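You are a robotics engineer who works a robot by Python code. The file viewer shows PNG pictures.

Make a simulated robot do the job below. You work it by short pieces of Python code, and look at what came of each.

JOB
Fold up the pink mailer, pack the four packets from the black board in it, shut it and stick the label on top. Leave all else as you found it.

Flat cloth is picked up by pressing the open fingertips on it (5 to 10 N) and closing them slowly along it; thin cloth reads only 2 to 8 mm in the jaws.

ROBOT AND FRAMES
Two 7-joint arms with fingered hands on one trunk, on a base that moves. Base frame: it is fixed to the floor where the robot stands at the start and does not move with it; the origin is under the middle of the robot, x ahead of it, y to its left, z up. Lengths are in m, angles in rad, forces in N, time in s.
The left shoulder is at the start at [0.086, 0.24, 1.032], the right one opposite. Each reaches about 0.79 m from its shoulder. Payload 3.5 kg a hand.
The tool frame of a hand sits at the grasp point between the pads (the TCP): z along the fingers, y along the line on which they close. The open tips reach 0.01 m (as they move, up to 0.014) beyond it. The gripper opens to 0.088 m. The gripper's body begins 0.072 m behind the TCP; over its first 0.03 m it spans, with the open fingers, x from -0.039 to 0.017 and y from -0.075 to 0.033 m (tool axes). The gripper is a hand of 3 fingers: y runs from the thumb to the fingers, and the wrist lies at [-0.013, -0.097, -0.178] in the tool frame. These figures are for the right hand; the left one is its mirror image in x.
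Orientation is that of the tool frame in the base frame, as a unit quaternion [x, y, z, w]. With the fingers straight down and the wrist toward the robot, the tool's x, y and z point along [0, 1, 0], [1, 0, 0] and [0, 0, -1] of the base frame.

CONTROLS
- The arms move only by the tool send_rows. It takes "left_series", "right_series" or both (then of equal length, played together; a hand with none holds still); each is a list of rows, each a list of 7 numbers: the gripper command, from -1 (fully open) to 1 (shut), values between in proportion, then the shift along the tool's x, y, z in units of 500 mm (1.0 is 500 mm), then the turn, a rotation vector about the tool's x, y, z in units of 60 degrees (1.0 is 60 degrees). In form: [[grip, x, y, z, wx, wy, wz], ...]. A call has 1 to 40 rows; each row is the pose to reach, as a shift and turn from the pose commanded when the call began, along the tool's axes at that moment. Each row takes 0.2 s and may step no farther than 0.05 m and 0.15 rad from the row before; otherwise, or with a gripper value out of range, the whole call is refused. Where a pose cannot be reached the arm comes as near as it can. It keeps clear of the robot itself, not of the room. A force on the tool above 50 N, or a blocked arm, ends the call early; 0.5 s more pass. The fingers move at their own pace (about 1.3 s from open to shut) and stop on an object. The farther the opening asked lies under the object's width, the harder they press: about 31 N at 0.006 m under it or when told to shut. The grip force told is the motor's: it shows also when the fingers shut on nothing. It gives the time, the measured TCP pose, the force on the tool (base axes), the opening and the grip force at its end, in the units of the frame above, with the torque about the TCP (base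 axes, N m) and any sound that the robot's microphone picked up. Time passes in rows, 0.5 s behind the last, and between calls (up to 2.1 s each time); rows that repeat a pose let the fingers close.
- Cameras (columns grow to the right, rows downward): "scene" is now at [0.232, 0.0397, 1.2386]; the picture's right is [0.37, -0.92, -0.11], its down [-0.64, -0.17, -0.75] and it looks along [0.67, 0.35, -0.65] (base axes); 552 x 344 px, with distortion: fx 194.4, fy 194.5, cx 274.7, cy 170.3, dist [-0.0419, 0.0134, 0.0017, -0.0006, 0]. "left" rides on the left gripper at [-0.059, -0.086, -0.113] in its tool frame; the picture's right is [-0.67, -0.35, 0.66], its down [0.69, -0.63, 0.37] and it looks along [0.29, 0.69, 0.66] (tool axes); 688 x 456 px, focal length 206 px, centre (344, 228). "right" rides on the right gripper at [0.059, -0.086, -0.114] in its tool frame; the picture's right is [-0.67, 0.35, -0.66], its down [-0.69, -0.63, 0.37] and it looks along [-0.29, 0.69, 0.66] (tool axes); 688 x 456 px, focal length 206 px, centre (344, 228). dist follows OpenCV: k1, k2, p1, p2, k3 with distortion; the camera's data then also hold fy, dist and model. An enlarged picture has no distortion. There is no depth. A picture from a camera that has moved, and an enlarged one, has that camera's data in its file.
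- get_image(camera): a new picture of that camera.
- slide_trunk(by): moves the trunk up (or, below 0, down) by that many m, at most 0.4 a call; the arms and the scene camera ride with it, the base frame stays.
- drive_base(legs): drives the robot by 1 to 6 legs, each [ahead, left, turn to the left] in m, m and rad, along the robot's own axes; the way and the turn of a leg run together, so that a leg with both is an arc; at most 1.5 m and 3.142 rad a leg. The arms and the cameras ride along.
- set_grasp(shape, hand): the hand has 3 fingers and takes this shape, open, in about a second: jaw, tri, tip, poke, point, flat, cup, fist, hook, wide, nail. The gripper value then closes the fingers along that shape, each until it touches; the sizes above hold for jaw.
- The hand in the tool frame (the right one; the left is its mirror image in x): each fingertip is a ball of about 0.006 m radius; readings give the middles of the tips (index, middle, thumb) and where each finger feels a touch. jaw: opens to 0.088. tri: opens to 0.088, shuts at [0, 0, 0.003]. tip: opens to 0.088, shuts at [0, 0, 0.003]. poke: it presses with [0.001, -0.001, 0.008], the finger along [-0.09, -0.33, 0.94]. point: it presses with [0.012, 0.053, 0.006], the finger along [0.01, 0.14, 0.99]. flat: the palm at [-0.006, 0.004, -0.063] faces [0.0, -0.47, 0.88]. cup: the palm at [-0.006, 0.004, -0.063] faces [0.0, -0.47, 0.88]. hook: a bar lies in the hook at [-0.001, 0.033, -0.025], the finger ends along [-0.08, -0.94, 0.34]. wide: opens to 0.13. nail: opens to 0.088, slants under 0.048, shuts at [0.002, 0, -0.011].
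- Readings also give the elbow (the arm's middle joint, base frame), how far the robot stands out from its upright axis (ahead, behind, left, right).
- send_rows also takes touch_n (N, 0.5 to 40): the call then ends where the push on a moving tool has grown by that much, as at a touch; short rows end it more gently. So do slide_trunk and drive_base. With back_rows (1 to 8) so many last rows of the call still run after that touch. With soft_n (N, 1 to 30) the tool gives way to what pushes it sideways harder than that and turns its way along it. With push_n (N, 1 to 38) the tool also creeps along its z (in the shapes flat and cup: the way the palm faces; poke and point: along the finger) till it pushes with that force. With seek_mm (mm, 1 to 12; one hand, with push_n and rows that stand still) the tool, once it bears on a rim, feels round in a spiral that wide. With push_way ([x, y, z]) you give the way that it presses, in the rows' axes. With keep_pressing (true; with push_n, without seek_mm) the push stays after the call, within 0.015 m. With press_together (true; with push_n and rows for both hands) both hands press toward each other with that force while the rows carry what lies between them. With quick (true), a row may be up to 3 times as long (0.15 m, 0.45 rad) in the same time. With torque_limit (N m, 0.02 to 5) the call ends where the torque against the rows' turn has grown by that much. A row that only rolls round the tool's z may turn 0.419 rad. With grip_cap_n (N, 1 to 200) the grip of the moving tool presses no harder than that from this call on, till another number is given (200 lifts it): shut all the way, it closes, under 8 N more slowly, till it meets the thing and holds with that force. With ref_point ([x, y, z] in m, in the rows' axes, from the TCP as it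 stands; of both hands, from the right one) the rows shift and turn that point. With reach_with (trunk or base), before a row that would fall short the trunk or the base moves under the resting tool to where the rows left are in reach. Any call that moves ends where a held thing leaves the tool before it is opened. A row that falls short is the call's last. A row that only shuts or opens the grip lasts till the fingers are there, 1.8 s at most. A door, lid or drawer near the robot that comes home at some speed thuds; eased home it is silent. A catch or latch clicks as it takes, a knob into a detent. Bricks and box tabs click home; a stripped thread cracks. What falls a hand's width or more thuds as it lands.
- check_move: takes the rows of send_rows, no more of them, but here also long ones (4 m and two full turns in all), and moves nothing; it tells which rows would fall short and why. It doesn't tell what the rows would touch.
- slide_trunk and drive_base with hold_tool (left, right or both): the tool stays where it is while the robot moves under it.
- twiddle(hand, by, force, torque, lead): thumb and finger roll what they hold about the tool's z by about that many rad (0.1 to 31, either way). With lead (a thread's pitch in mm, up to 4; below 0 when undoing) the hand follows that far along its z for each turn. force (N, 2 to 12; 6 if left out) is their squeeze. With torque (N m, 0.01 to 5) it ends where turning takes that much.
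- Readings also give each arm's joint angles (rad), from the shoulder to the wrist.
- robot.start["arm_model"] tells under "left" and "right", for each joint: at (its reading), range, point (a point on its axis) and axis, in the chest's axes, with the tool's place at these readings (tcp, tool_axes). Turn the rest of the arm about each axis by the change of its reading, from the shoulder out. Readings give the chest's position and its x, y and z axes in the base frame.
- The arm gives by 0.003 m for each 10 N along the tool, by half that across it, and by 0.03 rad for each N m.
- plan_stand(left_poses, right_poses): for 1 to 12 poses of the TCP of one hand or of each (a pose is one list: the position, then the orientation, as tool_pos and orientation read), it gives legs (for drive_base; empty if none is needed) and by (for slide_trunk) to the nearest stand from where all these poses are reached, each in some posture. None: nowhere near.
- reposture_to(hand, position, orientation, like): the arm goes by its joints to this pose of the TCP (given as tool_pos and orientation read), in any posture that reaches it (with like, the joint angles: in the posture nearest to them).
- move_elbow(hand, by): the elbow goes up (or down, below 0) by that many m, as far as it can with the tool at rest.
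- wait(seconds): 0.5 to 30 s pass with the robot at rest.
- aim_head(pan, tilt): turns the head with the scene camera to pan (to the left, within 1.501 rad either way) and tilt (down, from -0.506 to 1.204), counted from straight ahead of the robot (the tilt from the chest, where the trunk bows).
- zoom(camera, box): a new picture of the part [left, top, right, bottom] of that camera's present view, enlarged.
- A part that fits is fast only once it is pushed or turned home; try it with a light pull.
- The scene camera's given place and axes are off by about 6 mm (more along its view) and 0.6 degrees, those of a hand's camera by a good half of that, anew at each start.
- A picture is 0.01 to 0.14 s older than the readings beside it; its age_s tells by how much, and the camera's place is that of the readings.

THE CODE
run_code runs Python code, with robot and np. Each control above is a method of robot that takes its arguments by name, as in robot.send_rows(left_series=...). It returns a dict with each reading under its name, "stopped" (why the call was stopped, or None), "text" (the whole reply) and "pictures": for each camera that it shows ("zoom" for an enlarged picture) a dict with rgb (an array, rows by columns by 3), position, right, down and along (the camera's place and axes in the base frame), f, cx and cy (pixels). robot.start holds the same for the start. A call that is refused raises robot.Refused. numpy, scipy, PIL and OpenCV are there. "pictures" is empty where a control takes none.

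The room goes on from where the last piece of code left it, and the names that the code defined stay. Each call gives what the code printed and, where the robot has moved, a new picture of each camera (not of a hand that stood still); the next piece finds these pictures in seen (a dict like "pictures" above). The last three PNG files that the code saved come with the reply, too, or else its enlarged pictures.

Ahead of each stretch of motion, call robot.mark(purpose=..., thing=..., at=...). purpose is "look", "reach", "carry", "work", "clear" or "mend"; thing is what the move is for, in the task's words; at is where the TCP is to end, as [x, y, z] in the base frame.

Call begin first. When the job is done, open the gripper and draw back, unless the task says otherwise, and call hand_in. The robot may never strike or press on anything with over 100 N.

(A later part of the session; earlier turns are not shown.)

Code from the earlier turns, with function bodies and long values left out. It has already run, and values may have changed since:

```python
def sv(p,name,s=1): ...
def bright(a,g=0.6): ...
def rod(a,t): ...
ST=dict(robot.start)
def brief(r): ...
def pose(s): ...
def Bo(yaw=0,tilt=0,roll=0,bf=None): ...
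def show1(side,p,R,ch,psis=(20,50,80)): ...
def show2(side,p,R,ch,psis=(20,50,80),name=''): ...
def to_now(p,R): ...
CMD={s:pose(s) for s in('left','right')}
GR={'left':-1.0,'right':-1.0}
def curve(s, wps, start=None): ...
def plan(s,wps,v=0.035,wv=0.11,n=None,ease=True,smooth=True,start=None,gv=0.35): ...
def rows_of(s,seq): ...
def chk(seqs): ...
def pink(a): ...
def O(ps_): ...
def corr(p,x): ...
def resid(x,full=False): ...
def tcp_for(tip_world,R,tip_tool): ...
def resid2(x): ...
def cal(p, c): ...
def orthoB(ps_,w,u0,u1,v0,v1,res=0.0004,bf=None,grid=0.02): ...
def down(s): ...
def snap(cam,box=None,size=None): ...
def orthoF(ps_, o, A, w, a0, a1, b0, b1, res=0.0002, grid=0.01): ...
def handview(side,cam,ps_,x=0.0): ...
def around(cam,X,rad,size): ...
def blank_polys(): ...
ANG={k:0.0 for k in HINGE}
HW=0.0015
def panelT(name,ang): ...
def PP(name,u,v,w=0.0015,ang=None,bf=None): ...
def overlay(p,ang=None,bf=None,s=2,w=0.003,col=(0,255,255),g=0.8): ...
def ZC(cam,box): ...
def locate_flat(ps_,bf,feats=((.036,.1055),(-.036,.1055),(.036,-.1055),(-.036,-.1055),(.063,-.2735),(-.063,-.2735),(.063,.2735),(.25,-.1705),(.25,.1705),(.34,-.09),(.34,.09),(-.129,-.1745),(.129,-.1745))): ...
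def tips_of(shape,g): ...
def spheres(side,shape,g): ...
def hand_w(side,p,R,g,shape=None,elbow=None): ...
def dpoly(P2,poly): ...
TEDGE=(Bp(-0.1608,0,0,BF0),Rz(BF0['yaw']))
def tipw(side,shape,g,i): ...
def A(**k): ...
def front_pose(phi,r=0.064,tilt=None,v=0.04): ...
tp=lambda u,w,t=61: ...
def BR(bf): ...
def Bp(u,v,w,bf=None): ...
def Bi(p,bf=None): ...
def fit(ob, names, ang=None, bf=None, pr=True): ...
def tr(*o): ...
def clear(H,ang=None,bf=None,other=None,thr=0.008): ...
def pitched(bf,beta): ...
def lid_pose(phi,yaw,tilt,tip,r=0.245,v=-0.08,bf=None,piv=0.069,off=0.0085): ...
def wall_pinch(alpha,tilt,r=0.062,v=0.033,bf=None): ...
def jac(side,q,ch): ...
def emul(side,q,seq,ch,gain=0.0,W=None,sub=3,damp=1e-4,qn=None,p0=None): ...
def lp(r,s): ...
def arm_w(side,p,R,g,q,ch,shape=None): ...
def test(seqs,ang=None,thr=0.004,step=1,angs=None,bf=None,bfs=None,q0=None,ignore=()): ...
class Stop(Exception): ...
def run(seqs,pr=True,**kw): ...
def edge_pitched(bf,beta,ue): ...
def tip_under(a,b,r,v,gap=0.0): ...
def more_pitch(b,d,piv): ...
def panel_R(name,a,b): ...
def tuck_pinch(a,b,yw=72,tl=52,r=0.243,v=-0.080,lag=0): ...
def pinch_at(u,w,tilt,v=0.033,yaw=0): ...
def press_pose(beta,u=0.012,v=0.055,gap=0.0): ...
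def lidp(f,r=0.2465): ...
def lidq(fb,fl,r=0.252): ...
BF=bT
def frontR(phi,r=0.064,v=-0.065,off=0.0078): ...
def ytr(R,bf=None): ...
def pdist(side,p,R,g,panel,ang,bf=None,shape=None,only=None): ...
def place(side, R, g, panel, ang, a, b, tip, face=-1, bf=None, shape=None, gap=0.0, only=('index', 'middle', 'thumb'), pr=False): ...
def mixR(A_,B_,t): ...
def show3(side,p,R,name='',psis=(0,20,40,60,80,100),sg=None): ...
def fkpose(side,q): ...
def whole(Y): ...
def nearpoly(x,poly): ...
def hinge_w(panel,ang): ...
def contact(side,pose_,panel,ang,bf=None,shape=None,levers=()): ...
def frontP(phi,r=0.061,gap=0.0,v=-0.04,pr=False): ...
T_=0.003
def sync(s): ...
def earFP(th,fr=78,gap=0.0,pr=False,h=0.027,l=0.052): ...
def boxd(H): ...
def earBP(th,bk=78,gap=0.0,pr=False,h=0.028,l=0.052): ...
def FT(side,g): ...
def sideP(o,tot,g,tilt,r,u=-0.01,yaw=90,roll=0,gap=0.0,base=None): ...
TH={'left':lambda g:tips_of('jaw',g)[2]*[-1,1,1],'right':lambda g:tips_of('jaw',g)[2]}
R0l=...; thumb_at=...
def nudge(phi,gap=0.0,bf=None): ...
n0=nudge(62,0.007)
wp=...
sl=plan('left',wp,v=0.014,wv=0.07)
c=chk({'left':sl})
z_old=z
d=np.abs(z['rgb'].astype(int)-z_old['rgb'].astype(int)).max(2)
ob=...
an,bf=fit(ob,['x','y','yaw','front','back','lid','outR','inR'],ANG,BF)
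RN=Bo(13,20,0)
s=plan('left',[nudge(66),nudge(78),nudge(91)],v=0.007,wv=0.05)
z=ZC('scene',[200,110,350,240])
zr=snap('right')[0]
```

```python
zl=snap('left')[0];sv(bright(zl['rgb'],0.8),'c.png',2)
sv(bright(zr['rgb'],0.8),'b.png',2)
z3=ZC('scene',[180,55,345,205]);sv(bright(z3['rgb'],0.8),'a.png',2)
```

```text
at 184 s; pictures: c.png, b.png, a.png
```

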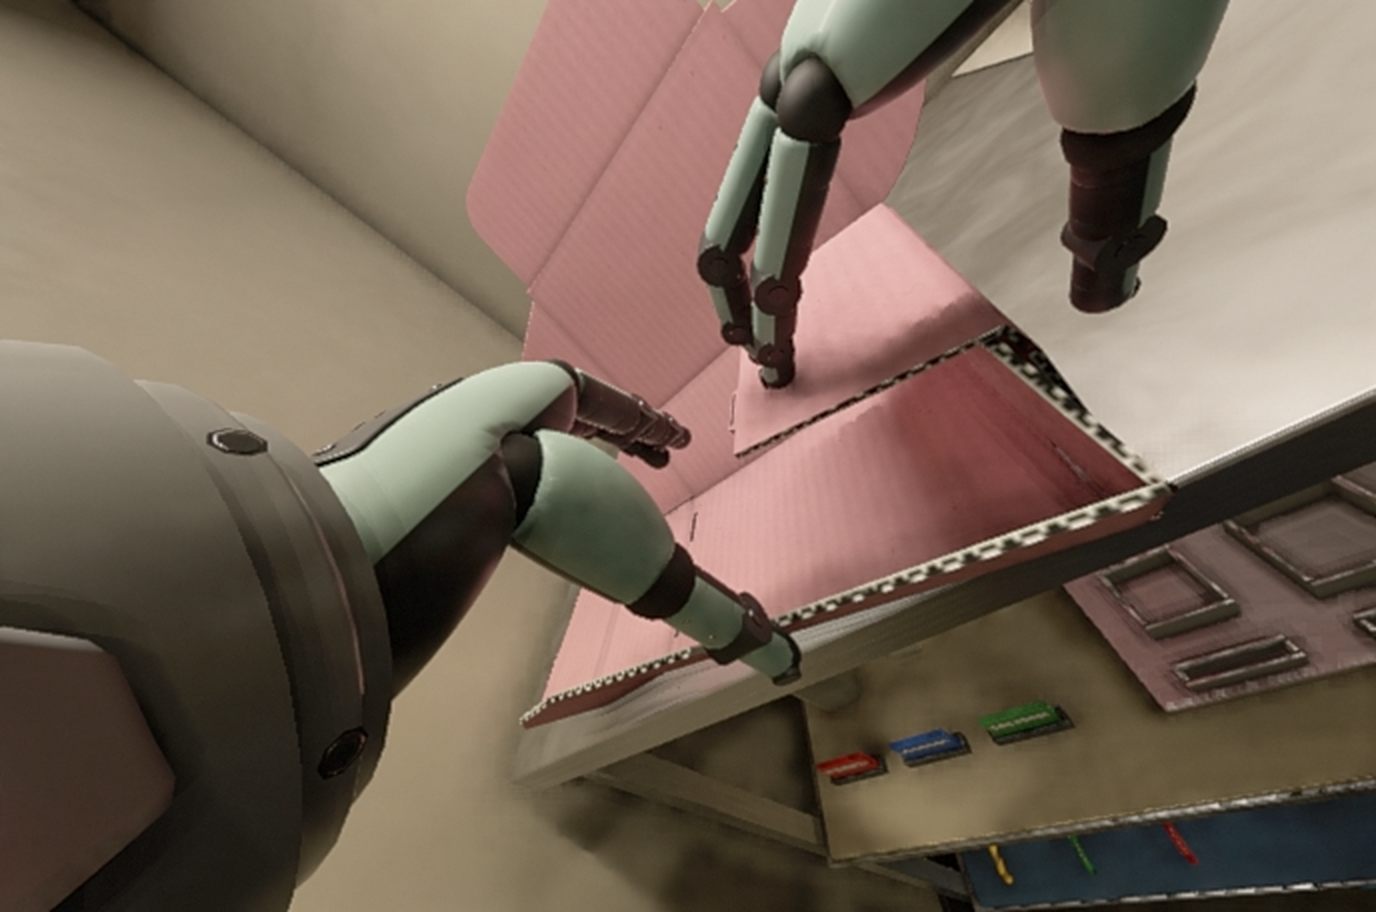

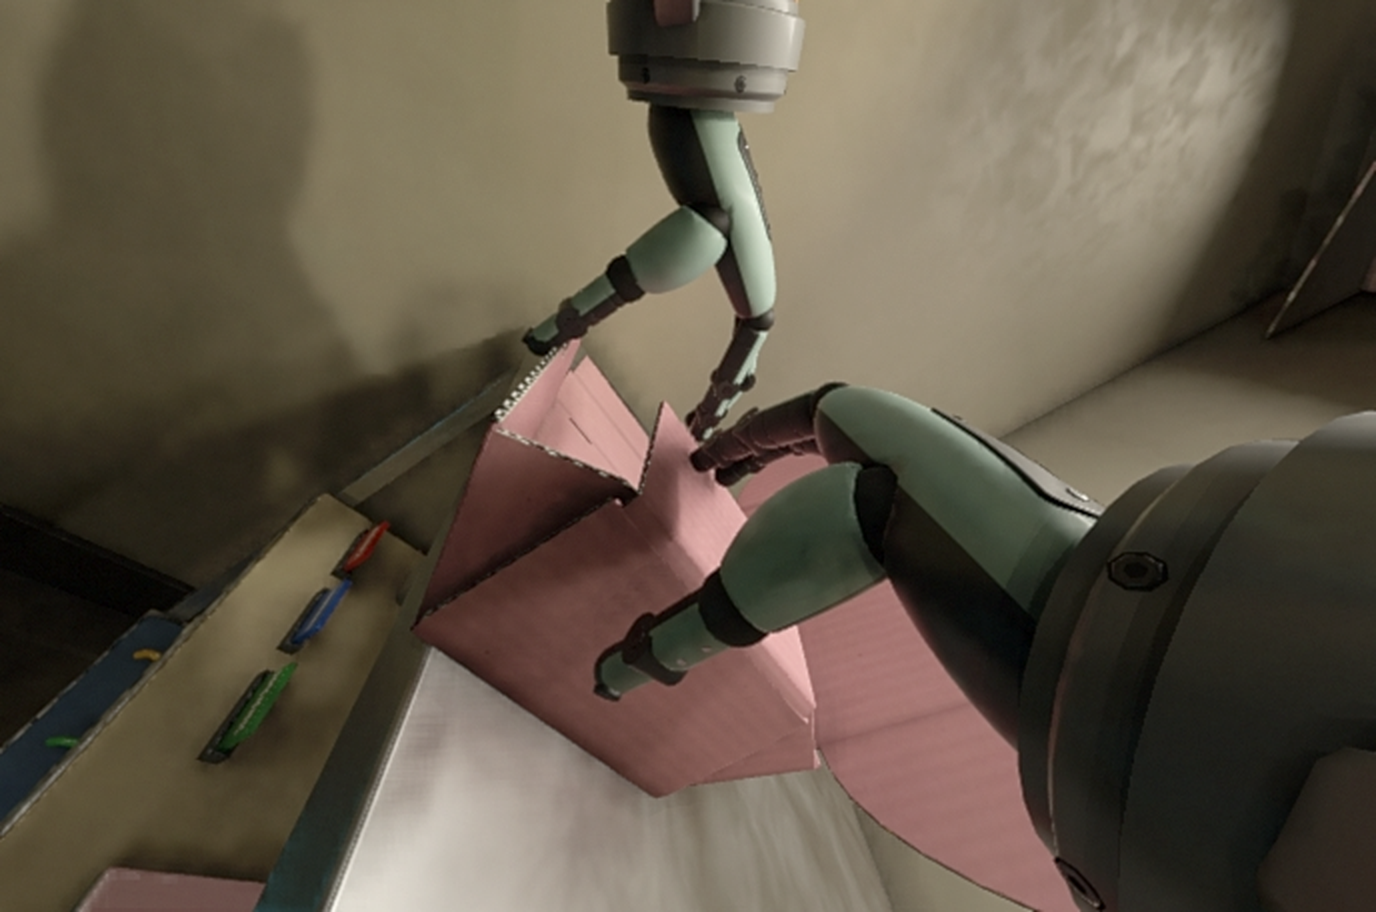

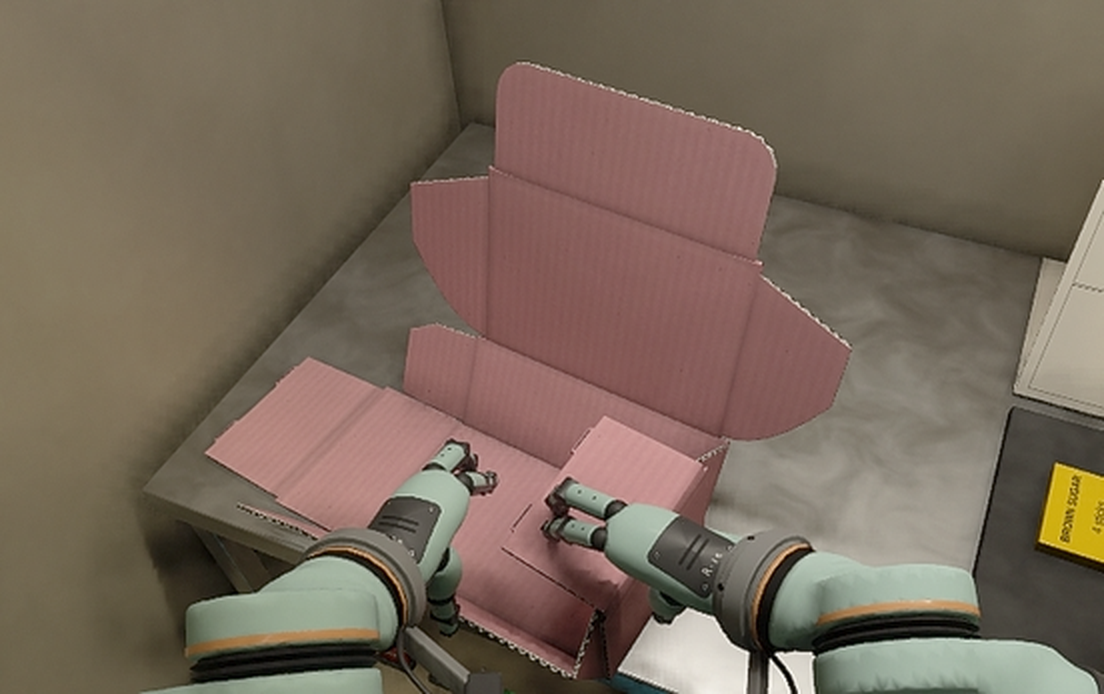

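```python
ob=[(z3,2,'inL',0.0635,0.2735,T_,309,358),(z3,2,'inL',-0.0635,0.2735,T_,206,453),(z3,2,'outL',0.0705,0.191,T_,387,387),(z3,2,'outL',-0.0705,0.191,T_,276,497),
(z3,2,'front',-0.147,-0.1095,HW,574,675),(z3,2,'inR',-0.0635,-0.2735,0,502,546),(z3,2,'inR',0.0635,-0.2735,0,604,416),
(z3,2,'back',0.1465,-0.1095,HW,727,441),(z3,2,'dustR',0.25,-0.1705,HW,852,349),(z3,2,'dustL',0.25,0.1705,HW,412,184),(z3,2,'lid',0.28,0.102,HW,491,168),(z3,2,'lid',0.28,-0.102,HW,761,263),
(zr,2,'outR',-0.0705,-0.112,0,413,627),(zr,2,'outR',0.0705,-0.112,0,657,797),(zr,2,'outR',-0.0705,-0.191,0,616,502),(zr,2,'front',-0.147,-0.1095,HW,496,420),(zr,2,'inR',-0.0635,-0.2735,0,665,402),(zr,2,'back',0.1465,-0.1095,HW,817,764),
(zl,2,'inR',-0.0635,-0.2735,0,736,453),(zl,2,'front',-0.147,-0.1095,HW,1163,486),(zl,2,'lid',0.28,0.102,HW,529,290)]
an,bf=fit(ob,['x','y','yaw','front','back','lid','outR','inR'],ANG,{'c':BF['c']+[0.035,0,0],'yaw':2})
BF.update(bf);ANG.update(an)
sv(overlay(z3,ANG,BF,2),'a.png')
print([Bi(TEDGE[0]+TEDGE[1][:,1]*t).round(3) for t in(-0.1,0.1,0.3)])
sync('left')
print('L',Bi(CMD['left'][0]).round(3),ytr(CMD['left'][1]),'thumb',Bi(CMD['left'][0]+CMD['left'][1]@TH['left'](-1)).round(3),'R',Bi(CMD['right'][0]).round(3),ytr(CMD['right'][1]),'R tips',Bi(pose('right')[0]+np.array(ST['right_fingertips'])@pose('right')[1].T).round(3))
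```

```text
{'front': 61.3, 'back': 62.6, 'lid': 12.6, 'outR': 90.4, 'inR': 41.9} {'c': array([0.629, 0.345, 0.8  ]), 'yaw': np.float64(-2.2163)} res mm [2.4 1.6 1.6 1.9 1.1 0.2 1.  1.3 1.2 0.8 1.2 2.4 0.5 0.6 1.6 1.8 0.3 0.4 0.6 1.4 4. ]
[array([-0.061, -0.124,  0.   ]), array([-0.088,  0.074,  0.   ]), array([-0.114,  0.272,  0.   ])]
L [-0.069 -0.007  0.085] [19.  20.2 -0.2] thumb [-0.113 -0.022  0.067] R [-0.036 -0.094  0.081] [ 83.4  30.  -10. ] R tips [[-0.038 -0.055  0.098]
 [-0.025 -0.053  0.103]
 [-0.035 -0.135  0.057]]
at 184 s; pictures: a.png
```

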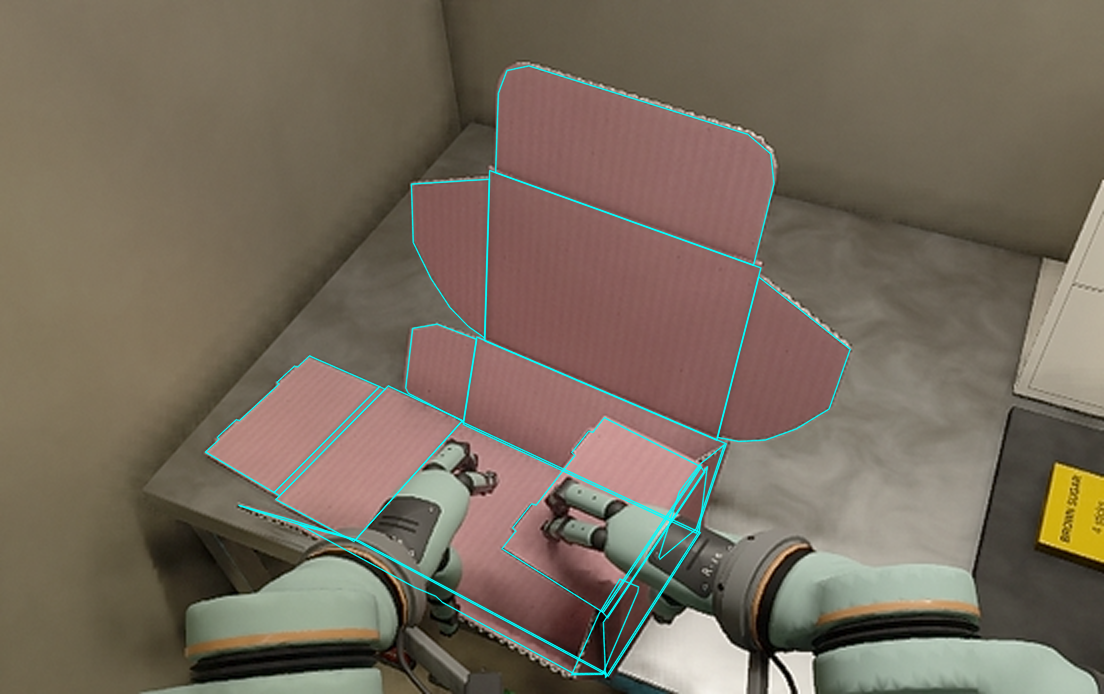

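```python
def wallpinch(phi,tilt,v=0.035,h=0.052,yaw=0,panel='front'):
    R=Bo(yaw,tilt,0);X=PP('front',-0.069-h,v,HW,A(front=phi));return tcp_for(X,R,[0,0,0.003]),R
pw=wallpinch(61.3,24);R0l=CMD['left'][1]
sl=plan('left',[(Bp(-0.078,0.012,0.081),mixR(R0l,pw[1],0.35),-0.75),(Bp(-0.089,0.031,0.06),mixR(R0l,pw[1],0.85),-0.1),(*pw,0.5)],v=0.014,wv=0.06,gv=0.3)
sl+=[(*pw,0.8),(*pw,1),(*pw,1)]
Q=test({'left':sl},thr=0.008)
for s in sl: print(Bi(s[0]).round(3),round(s[2],2),clear(hand_w('left',*s),thr=0.006))
B0=dict(ANG)
K3=[(88,68,-0.9,33,0.059,-0.026,84,-8),(85,55,-1,36,0.06,-0.02,85,-6)]
S3=[sideP(*k,base=B0) for k in K3]
print([Bi(s[0]).round(3) for s,a in S3])
Q=test({'right':[s for s,a in S3]},angs=[a for s,a in S3],thr=0.01,ignore=('index2-inR','middle2-inR'))
```

```text
near: {'l:thumb2-front': (-1, 10), 'l:index2-front': (-1, 10), 'l:middle2-front': (-2, 10)}
  left n 12 end q [ 0.3   0.91 -0.66  2.2   0.42 -0.82  0.91] elbow [0.11 0.51 0.97] limit margin 0.23 j 4 max dq 0.14 elb zmin 0.91
[-0.071 -0.004  0.085] -0.96 {'thumb2-front': 1}
[-0.074  0.005  0.083] -0.86 {'thumb2-front': 3}
[-0.078  0.013  0.081] -0.73 {}
[-0.082  0.02   0.075] -0.53 {}
[-0.086  0.026  0.067] -0.32 {}
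[-0.089  0.031  0.06 ] -0.11 {}
[-0.092  0.033  0.055] 0.16 {}
[-0.094  0.035  0.051] 0.41 {}
[-0.095  0.035  0.05 ] 0.5 {}
[-0.095  0.035  0.05 ] 0.8 {'index2-front': 3, 'middle2-front': 3, 'thumb2-front': 4}
[-0.095  0.035  0.05 ] 1 {'index2-front': -1, 'middle2-front': -2, 'thumb2-front': -1}
[-0.095  0.035  0.05 ] 1 {'index2-front': -1, 'middle2-front': -2, 'thumb2-front': -1}
[array([-0.029, -0.102,  0.094]), array([-0.023, -0.117,  0.104])]
near: {}
  right n 2 end q [ 0.46  0.72 -0.75  2.17  0.62 -0.65  0.38] elbow [ 0.57 -0.24  0.95] limit margin 0.34 j 4 max dq 0.13 elb zmin 0.93
at 184 s; pictures: none, as the robot has not moved
```

```python
robot.mark(purpose='mend',thing='front wall of the pink mailer',at=pw[0].tolist())
sr=plan('right',[s for s,a in S3],v=0.009,wv=0.05)
sr=[(*CMD['right'],GR['right'])]*(len(sl)-1)+sr
r=run({'left':sl,'right':sr})
an=A(outR=85,stripR=27,inR=28,earFR=85,earBR=85)
z=ZC('scene',[200,100,350,230]);sv(overlay(z,an,BF,2),'a.png')
zl=snap('left')[0];sv(overlay(zl,an,BF,2),'c.png',1)
zr=snap('right')[0];sv(overlay(zr,an,BF,2),'b.png',1)
```

```text
t 188.9 stopped: None
  left [0.534, 0.3838, 0.8482] F [1.4, -0.9, 2.1] M [0.01, -0.08, -0.03] w 0.0039 31.3 elb [0.1066, 0.5076, 0.9701] q [0.28, 0.91, -0.64, 2.2, 0.42, -0.83, 0.9]
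  right [0.6032, 0.228, 0.9027] F [-0.2, -0.7, 0.2] M [0.04, 0.0, -0.02] w 0.0795 0.1 elb [0.5638, -0.2364, 0.9456] q [0.46, 0.73, -0.75, 2.17, 0.62, -0.63, 0.37]
  | left_touch: [[-0.0034, 0.0015, 0.0029], [0.0095, 0.0019, 0.0021], [-0.0003, -0.0018, 0.0001]]
  | right_touch: [[0.0068, 0.0445, 0.01], -, -]
  | left joints allow a turn about the tool's z of: [4.887, -1.396]
  | right joints allow a turn about the tool's z of: [1.047, -2.793]
  | stops so far: 1
at 191 s; pictures: scene, right, left, a.png, c.png, b.png
```

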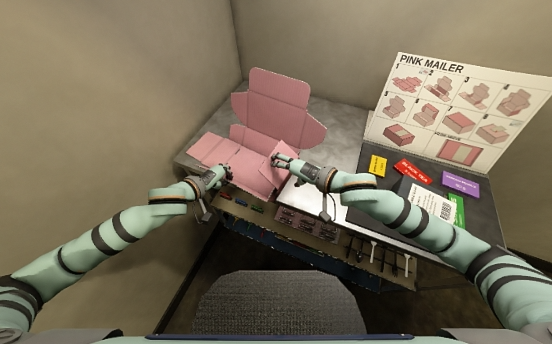

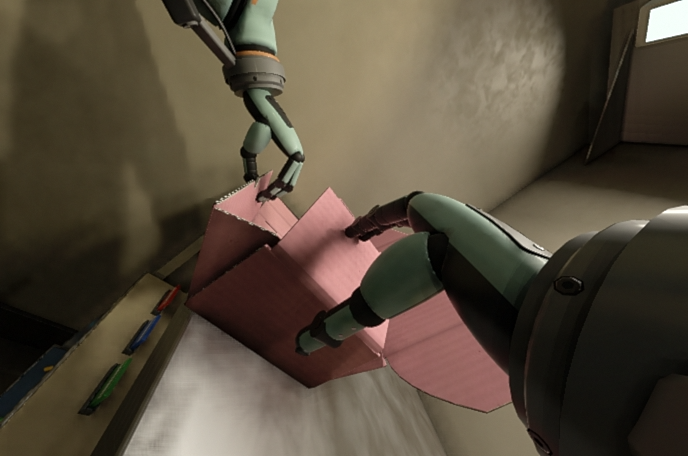

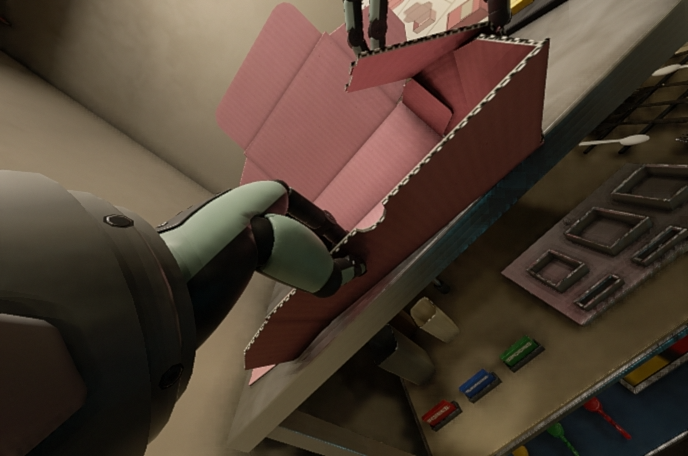

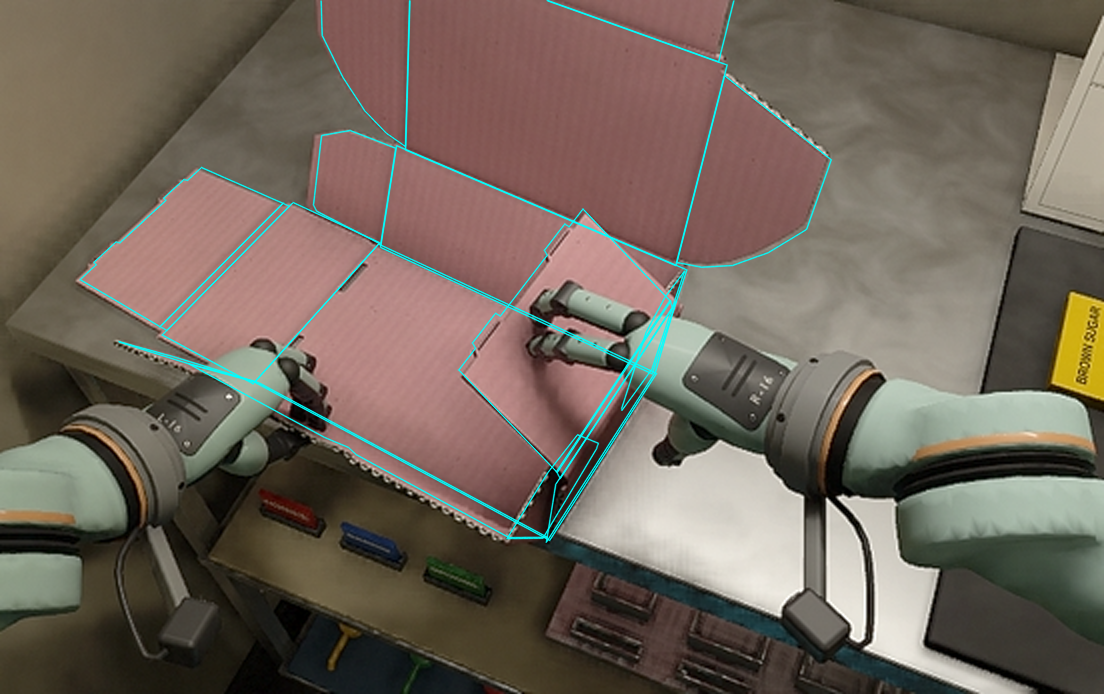

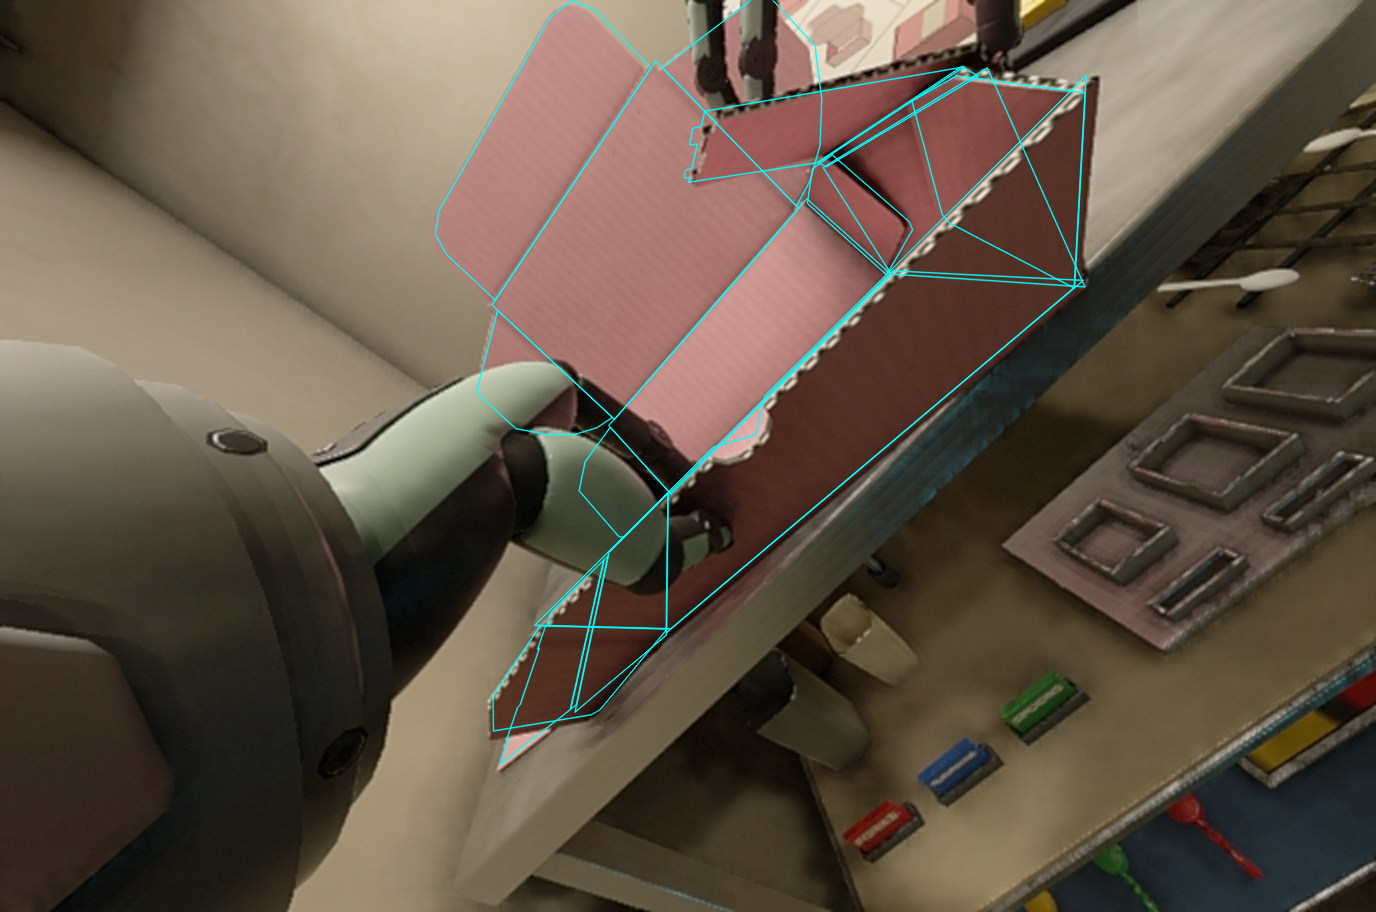

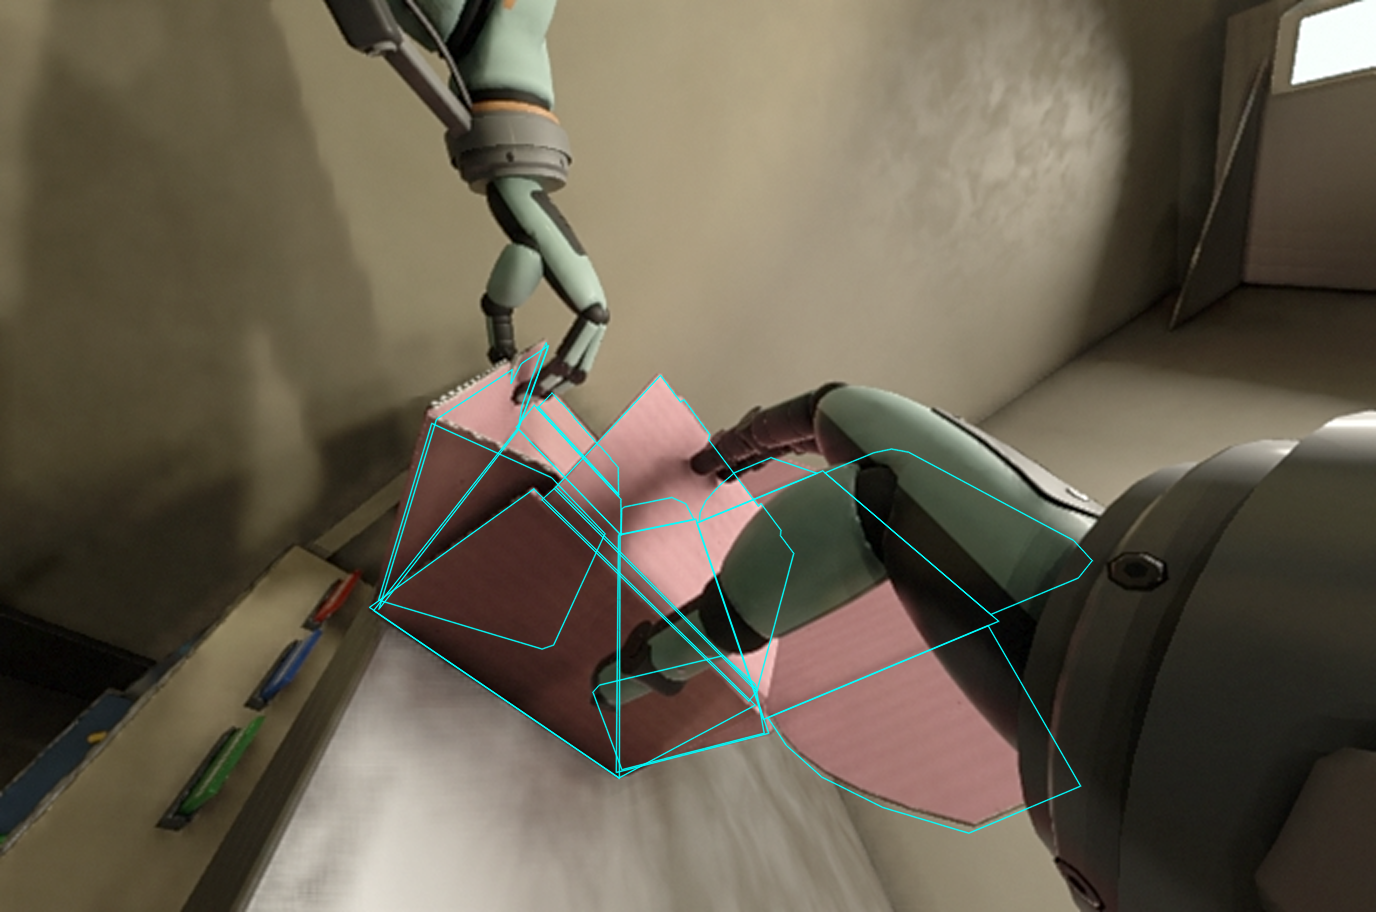

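```python
p0,R0l=CMD['left']
off=p0-pw[0]
wp=[(wallpinch(f,t)[0]+off,wallpinch(f,t)[1],1) for f,t in[(68,13),(76,3),(83,-4),(89,-9)]]
sl=plan('left',wp,n=10)
test({'left':sl},A(front=88,outR=85,stripR=27,inR=28),thr=0.01,ignore=('front',))
robot.mark(purpose='work',thing='front wall of the pink mailer',at=wp[-1][0].tolist())
r=run({'left':sl},push_n=5,push_way=down('left'),keep_pressing=True)
an=A(front=88,outR=85,stripR=27,inR=28,earFR=85,earBR=85)
z=ZC('scene',[200,100,350,230]);sv(overlay(z,an,BF,2),'a.png')
zl=snap('left')[0];sv(overlay(zl,an,BF,2),'c.png',1)
zr=snap('right')[0];sv(overlay(zr,an,BF,2),'b.png',1)
```

```text
near: {'l:forearm-wall': (15, 5)}
  left n 10 end q [ 0.84  0.86 -0.86  1.96  1.28 -1.51  1.03] elbow [0.24 0.54 1.03] limit margin 0.32 j 4 max dq 0.11 elb zmin 0.98
t 193.7 stopped: None
  left [0.5593, 0.3819, 0.8529] F [-0.3, -1.0, 10.5] M [-0.02, -0.04, 0.0] w 0.0037 30.9 elb [0.2399, 0.5365, 1.0253] q [0.82, 0.86, -0.85, 1.97, 1.26, -1.51, 1.02]
  right [0.6027, 0.2284, 0.9045] F [0.8, 0.1, -0.1] M [0.01, -0.02, 0.04] w 0.0786 0.0 elb [0.5667, -0.2395, 0.9469] q [0.46, 0.73, -0.75, 2.17, 0.62, -0.63, 0.37]
  | left_still pressing with: 5
  | left_touch: [[-0.004, -0.0008, 0.0021], [0.0106, -0.0005, 0.0037], [-0.0008, -0.0033, 0.0002]]
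  | right_touch: [[0.0081, 0.0456, 0.0093], -, -]
  | left joints allow a turn about the tool's z of: [2.443, -1.222]
  | stops so far: 1
at 196 s; pictures: scene, left, a.png, c.png, b.png
```

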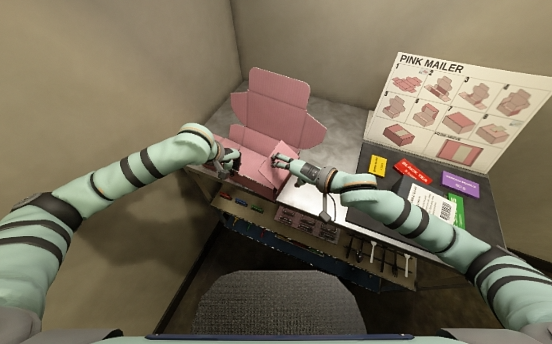

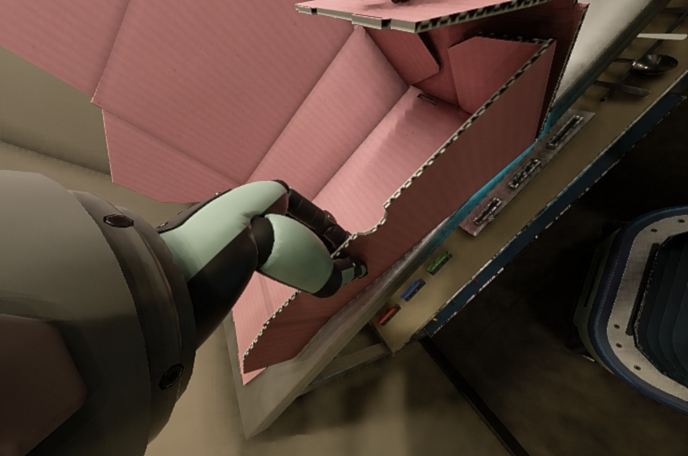

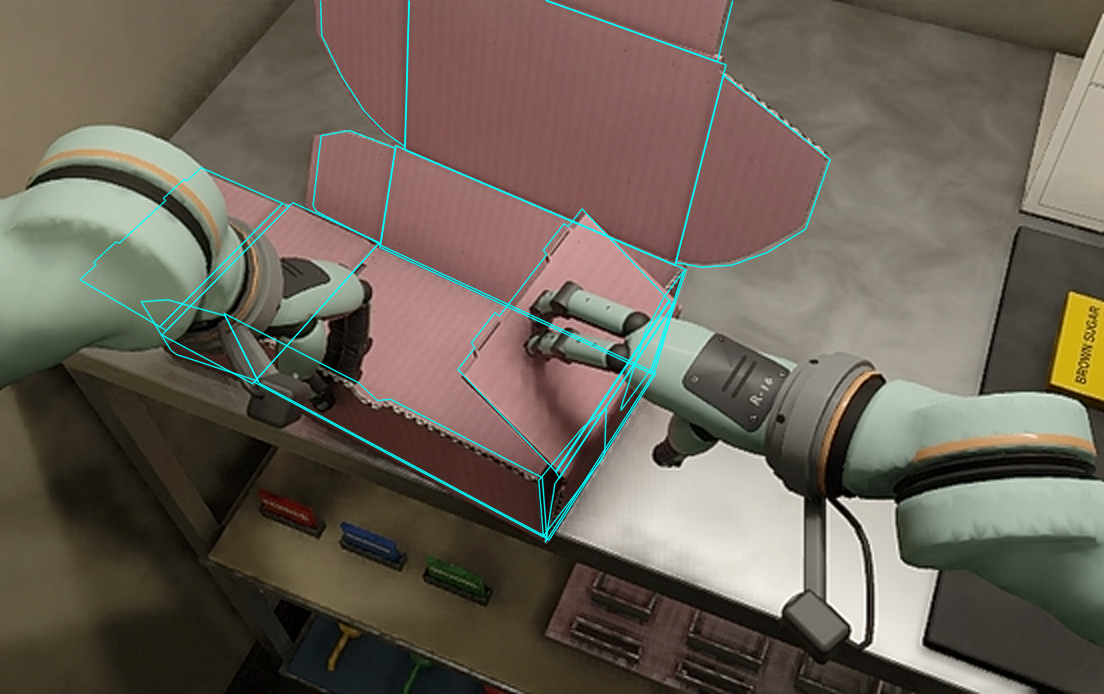

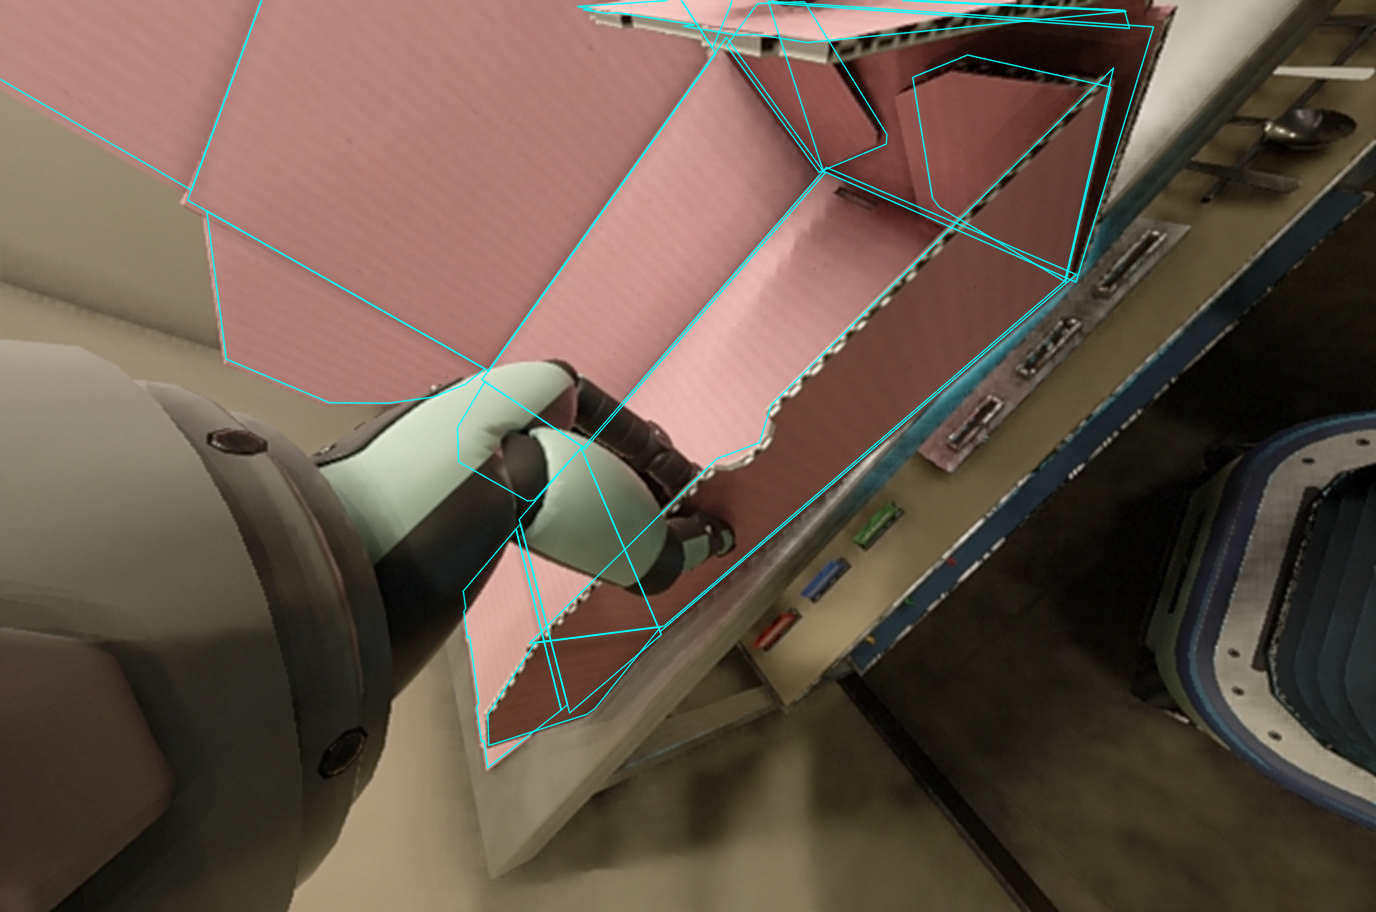

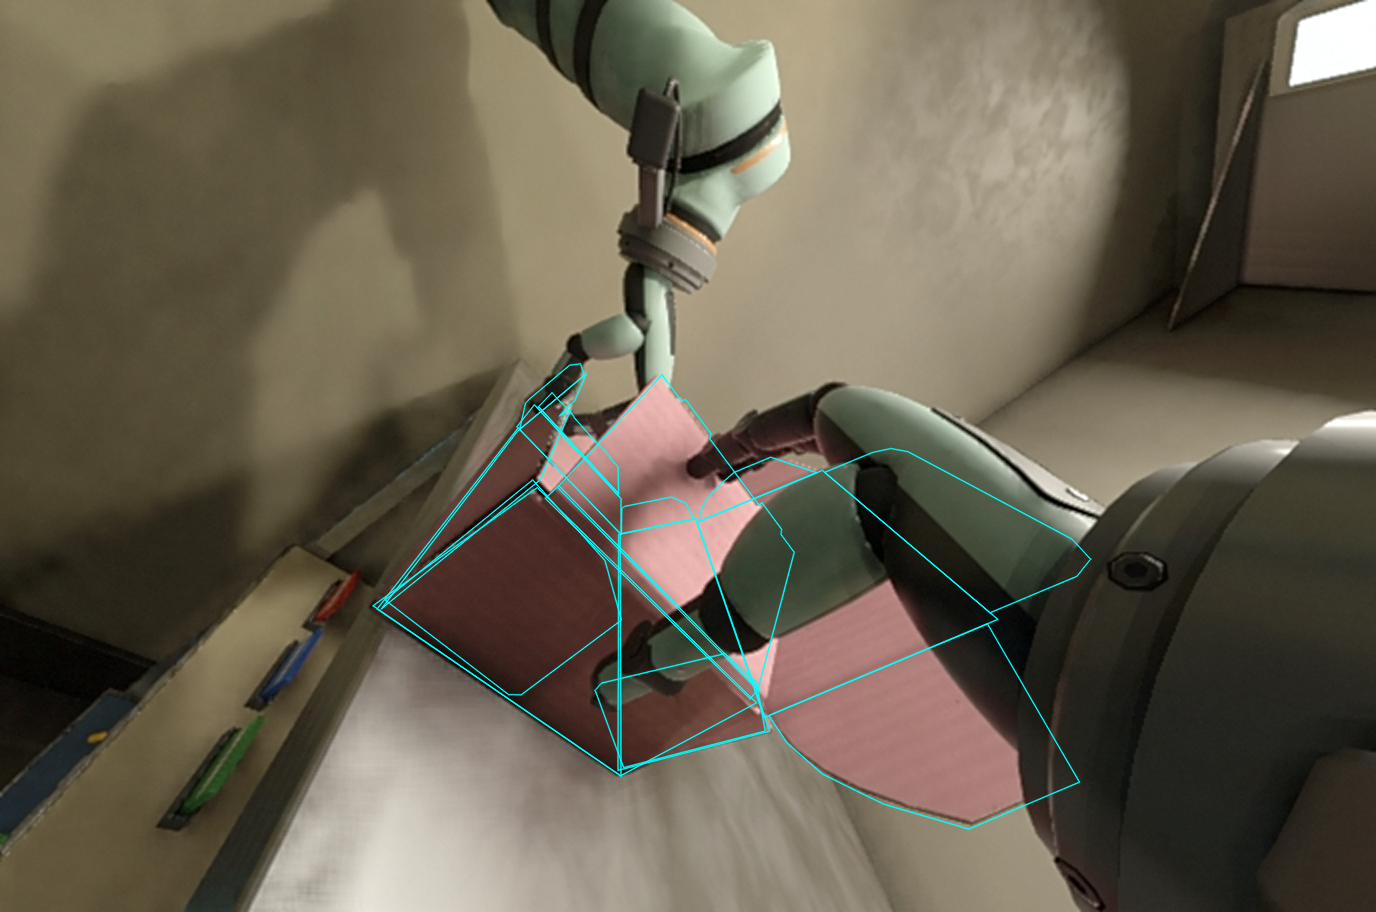

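```python
ANG.update(front=85,outR=85,stripR=27,inR=28,earFR=90,earBR=85)
sync('left')
def tuckL(b,lam,dtilt=0,v=0.025,a=0.331,yaw=0):
    an=A(back=b,lid=lam);X=PP('tuck',a,v,HW,an);R=Bo(yaw,b+lam-90+dtilt,0)
    return tcp_for(X,R,[0,0,0.003]),R
pt=tuckL(62.6,12.6,6)
p0,R0l=CMD['left']
wp=[(p0+[0,0,0.012],R0l,0.2),(Bp(-0.06,0.035,0.105),Bo(0,-2,0),-0.5),(Bp(0.0,0.033,0.21),Bo(0,8,0),-0.5),(Bp(0.085,0.028,0.29),Bo(0,6,0),-0.4),(Bp(0.145,0.025,0.298),Bo(0,-3,0),-0.2),(pt[0]+pt[1]@[0,0,-0.018],pt[1],0.1),(*pt,0.5)]
sl=plan('left',wp,v=0.03,wv=0.08,gv=0.35)
Q=test({'left':sl},thr=0.01)
print(Bi(pt[0]).round(3))
pull=[(*tuckL(b,l,d),1) for b,l,d in[(68,14,5),(75,16,2),(81,17.5,0),(86,19,-2)]]
Q=test({'left':pull},angs=[A(back=b,lid=l) for b,l in[(68,14),(75,16),(81,17.5),(86,19)]],q0={'left':Q['left'][-1]},thr=0.01,ignore=('tuck',))
chk({'left':sl});
```

```text
near: {'l:index2-front': (2, 0), 'l:middle2-front': (2, 0), 'l:thumb1-front': (5, 0), 'l:thumb2-front': (1, 0), 'l:forearm-wall': (12, 6), 'l:index2-tuck': (9, 18), 'l:middle2-tuck': (9, 18)}
  left n 19 end q [ 1.6   0.35 -0.79  0.83  1.59 -1.65  0.67] elbow [0.44 0.41 1.17] limit margin 0.44 j 4 max dq 0.28 elb zmin 1.03
[0.152 0.025 0.252]
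near: {}
  left n 4 end q [ 1.15  0.84 -0.68  1.95  1.34 -1.51  1.08] elbow [0.3  0.54 1.1 ] limit margin 0.57 j 4 max dq 0.33 elb zmin 1.1
check: 19 every row is in reach
left fingertips at the last pose, as now bent (base frame): [[0.786, 0.361, 1.051], [0.788, 0.375, 1.052], [0.777, 0.365, 1.053]]
at 198 s; pictures: scene
```

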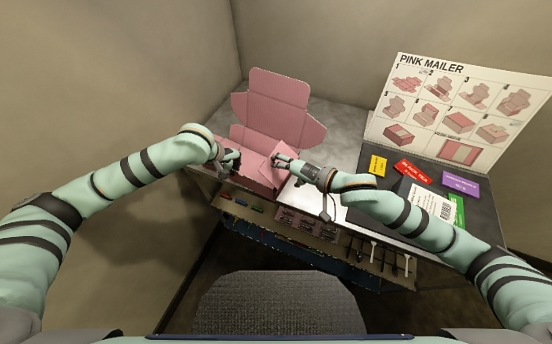

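```python
GR['left']=0.45
sl=[(p0,R0l,0.45)]+plan('left',[(p0+[0.002,0,0.02],R0l,0.0)]+wp[1:],v=0.03,wv=0.08,gv=0.35)
GR['left']=1
robot.mark(purpose='reach',thing='lid and back wall of the pink mailer',at=pt[0].tolist())
r=run({'left':sl});sync('left')
z=ZC('scene',[190,50,350,220]);sv(overlay(z,ANG,BF,2),'a.png')
zl=snap('left')[0];sv(overlay(zl,ANG,BF,2),'c.png',1)
zr=snap('right')[0];sv(overlay(zr,ANG,BF,2),'b.png',1)
```

```text
t 204.0 stopped: None
  left [0.7834, 0.3658, 1.053] F [1.0, 1.0, -0.7] M [-0.02, 0.0, 0.03] w 0.0203 0.1 elb [0.4374, 0.417, 1.1738] q [1.6, 0.36, -0.78, 0.85, 1.6, -1.66, 0.69]
  right [0.6032, 0.2285, 0.9043] F [0.5, -0.4, -0.1] M [0.02, -0.02, 0.02] w 0.0802 0.2 elb [0.5639, -0.2392, 0.9484] q [0.45, 0.73, -0.75, 2.18, 0.61, -0.64, 0.37]
  | right_touch: [-, [-0.0057, 0.0523, 0.0096], -]
  | left joints allow a turn about the tool's z of: [0.524, -1.047]
  | stops so far: 1
at 204 s; pictures: scene, left, a.png, c.png, b.png
```

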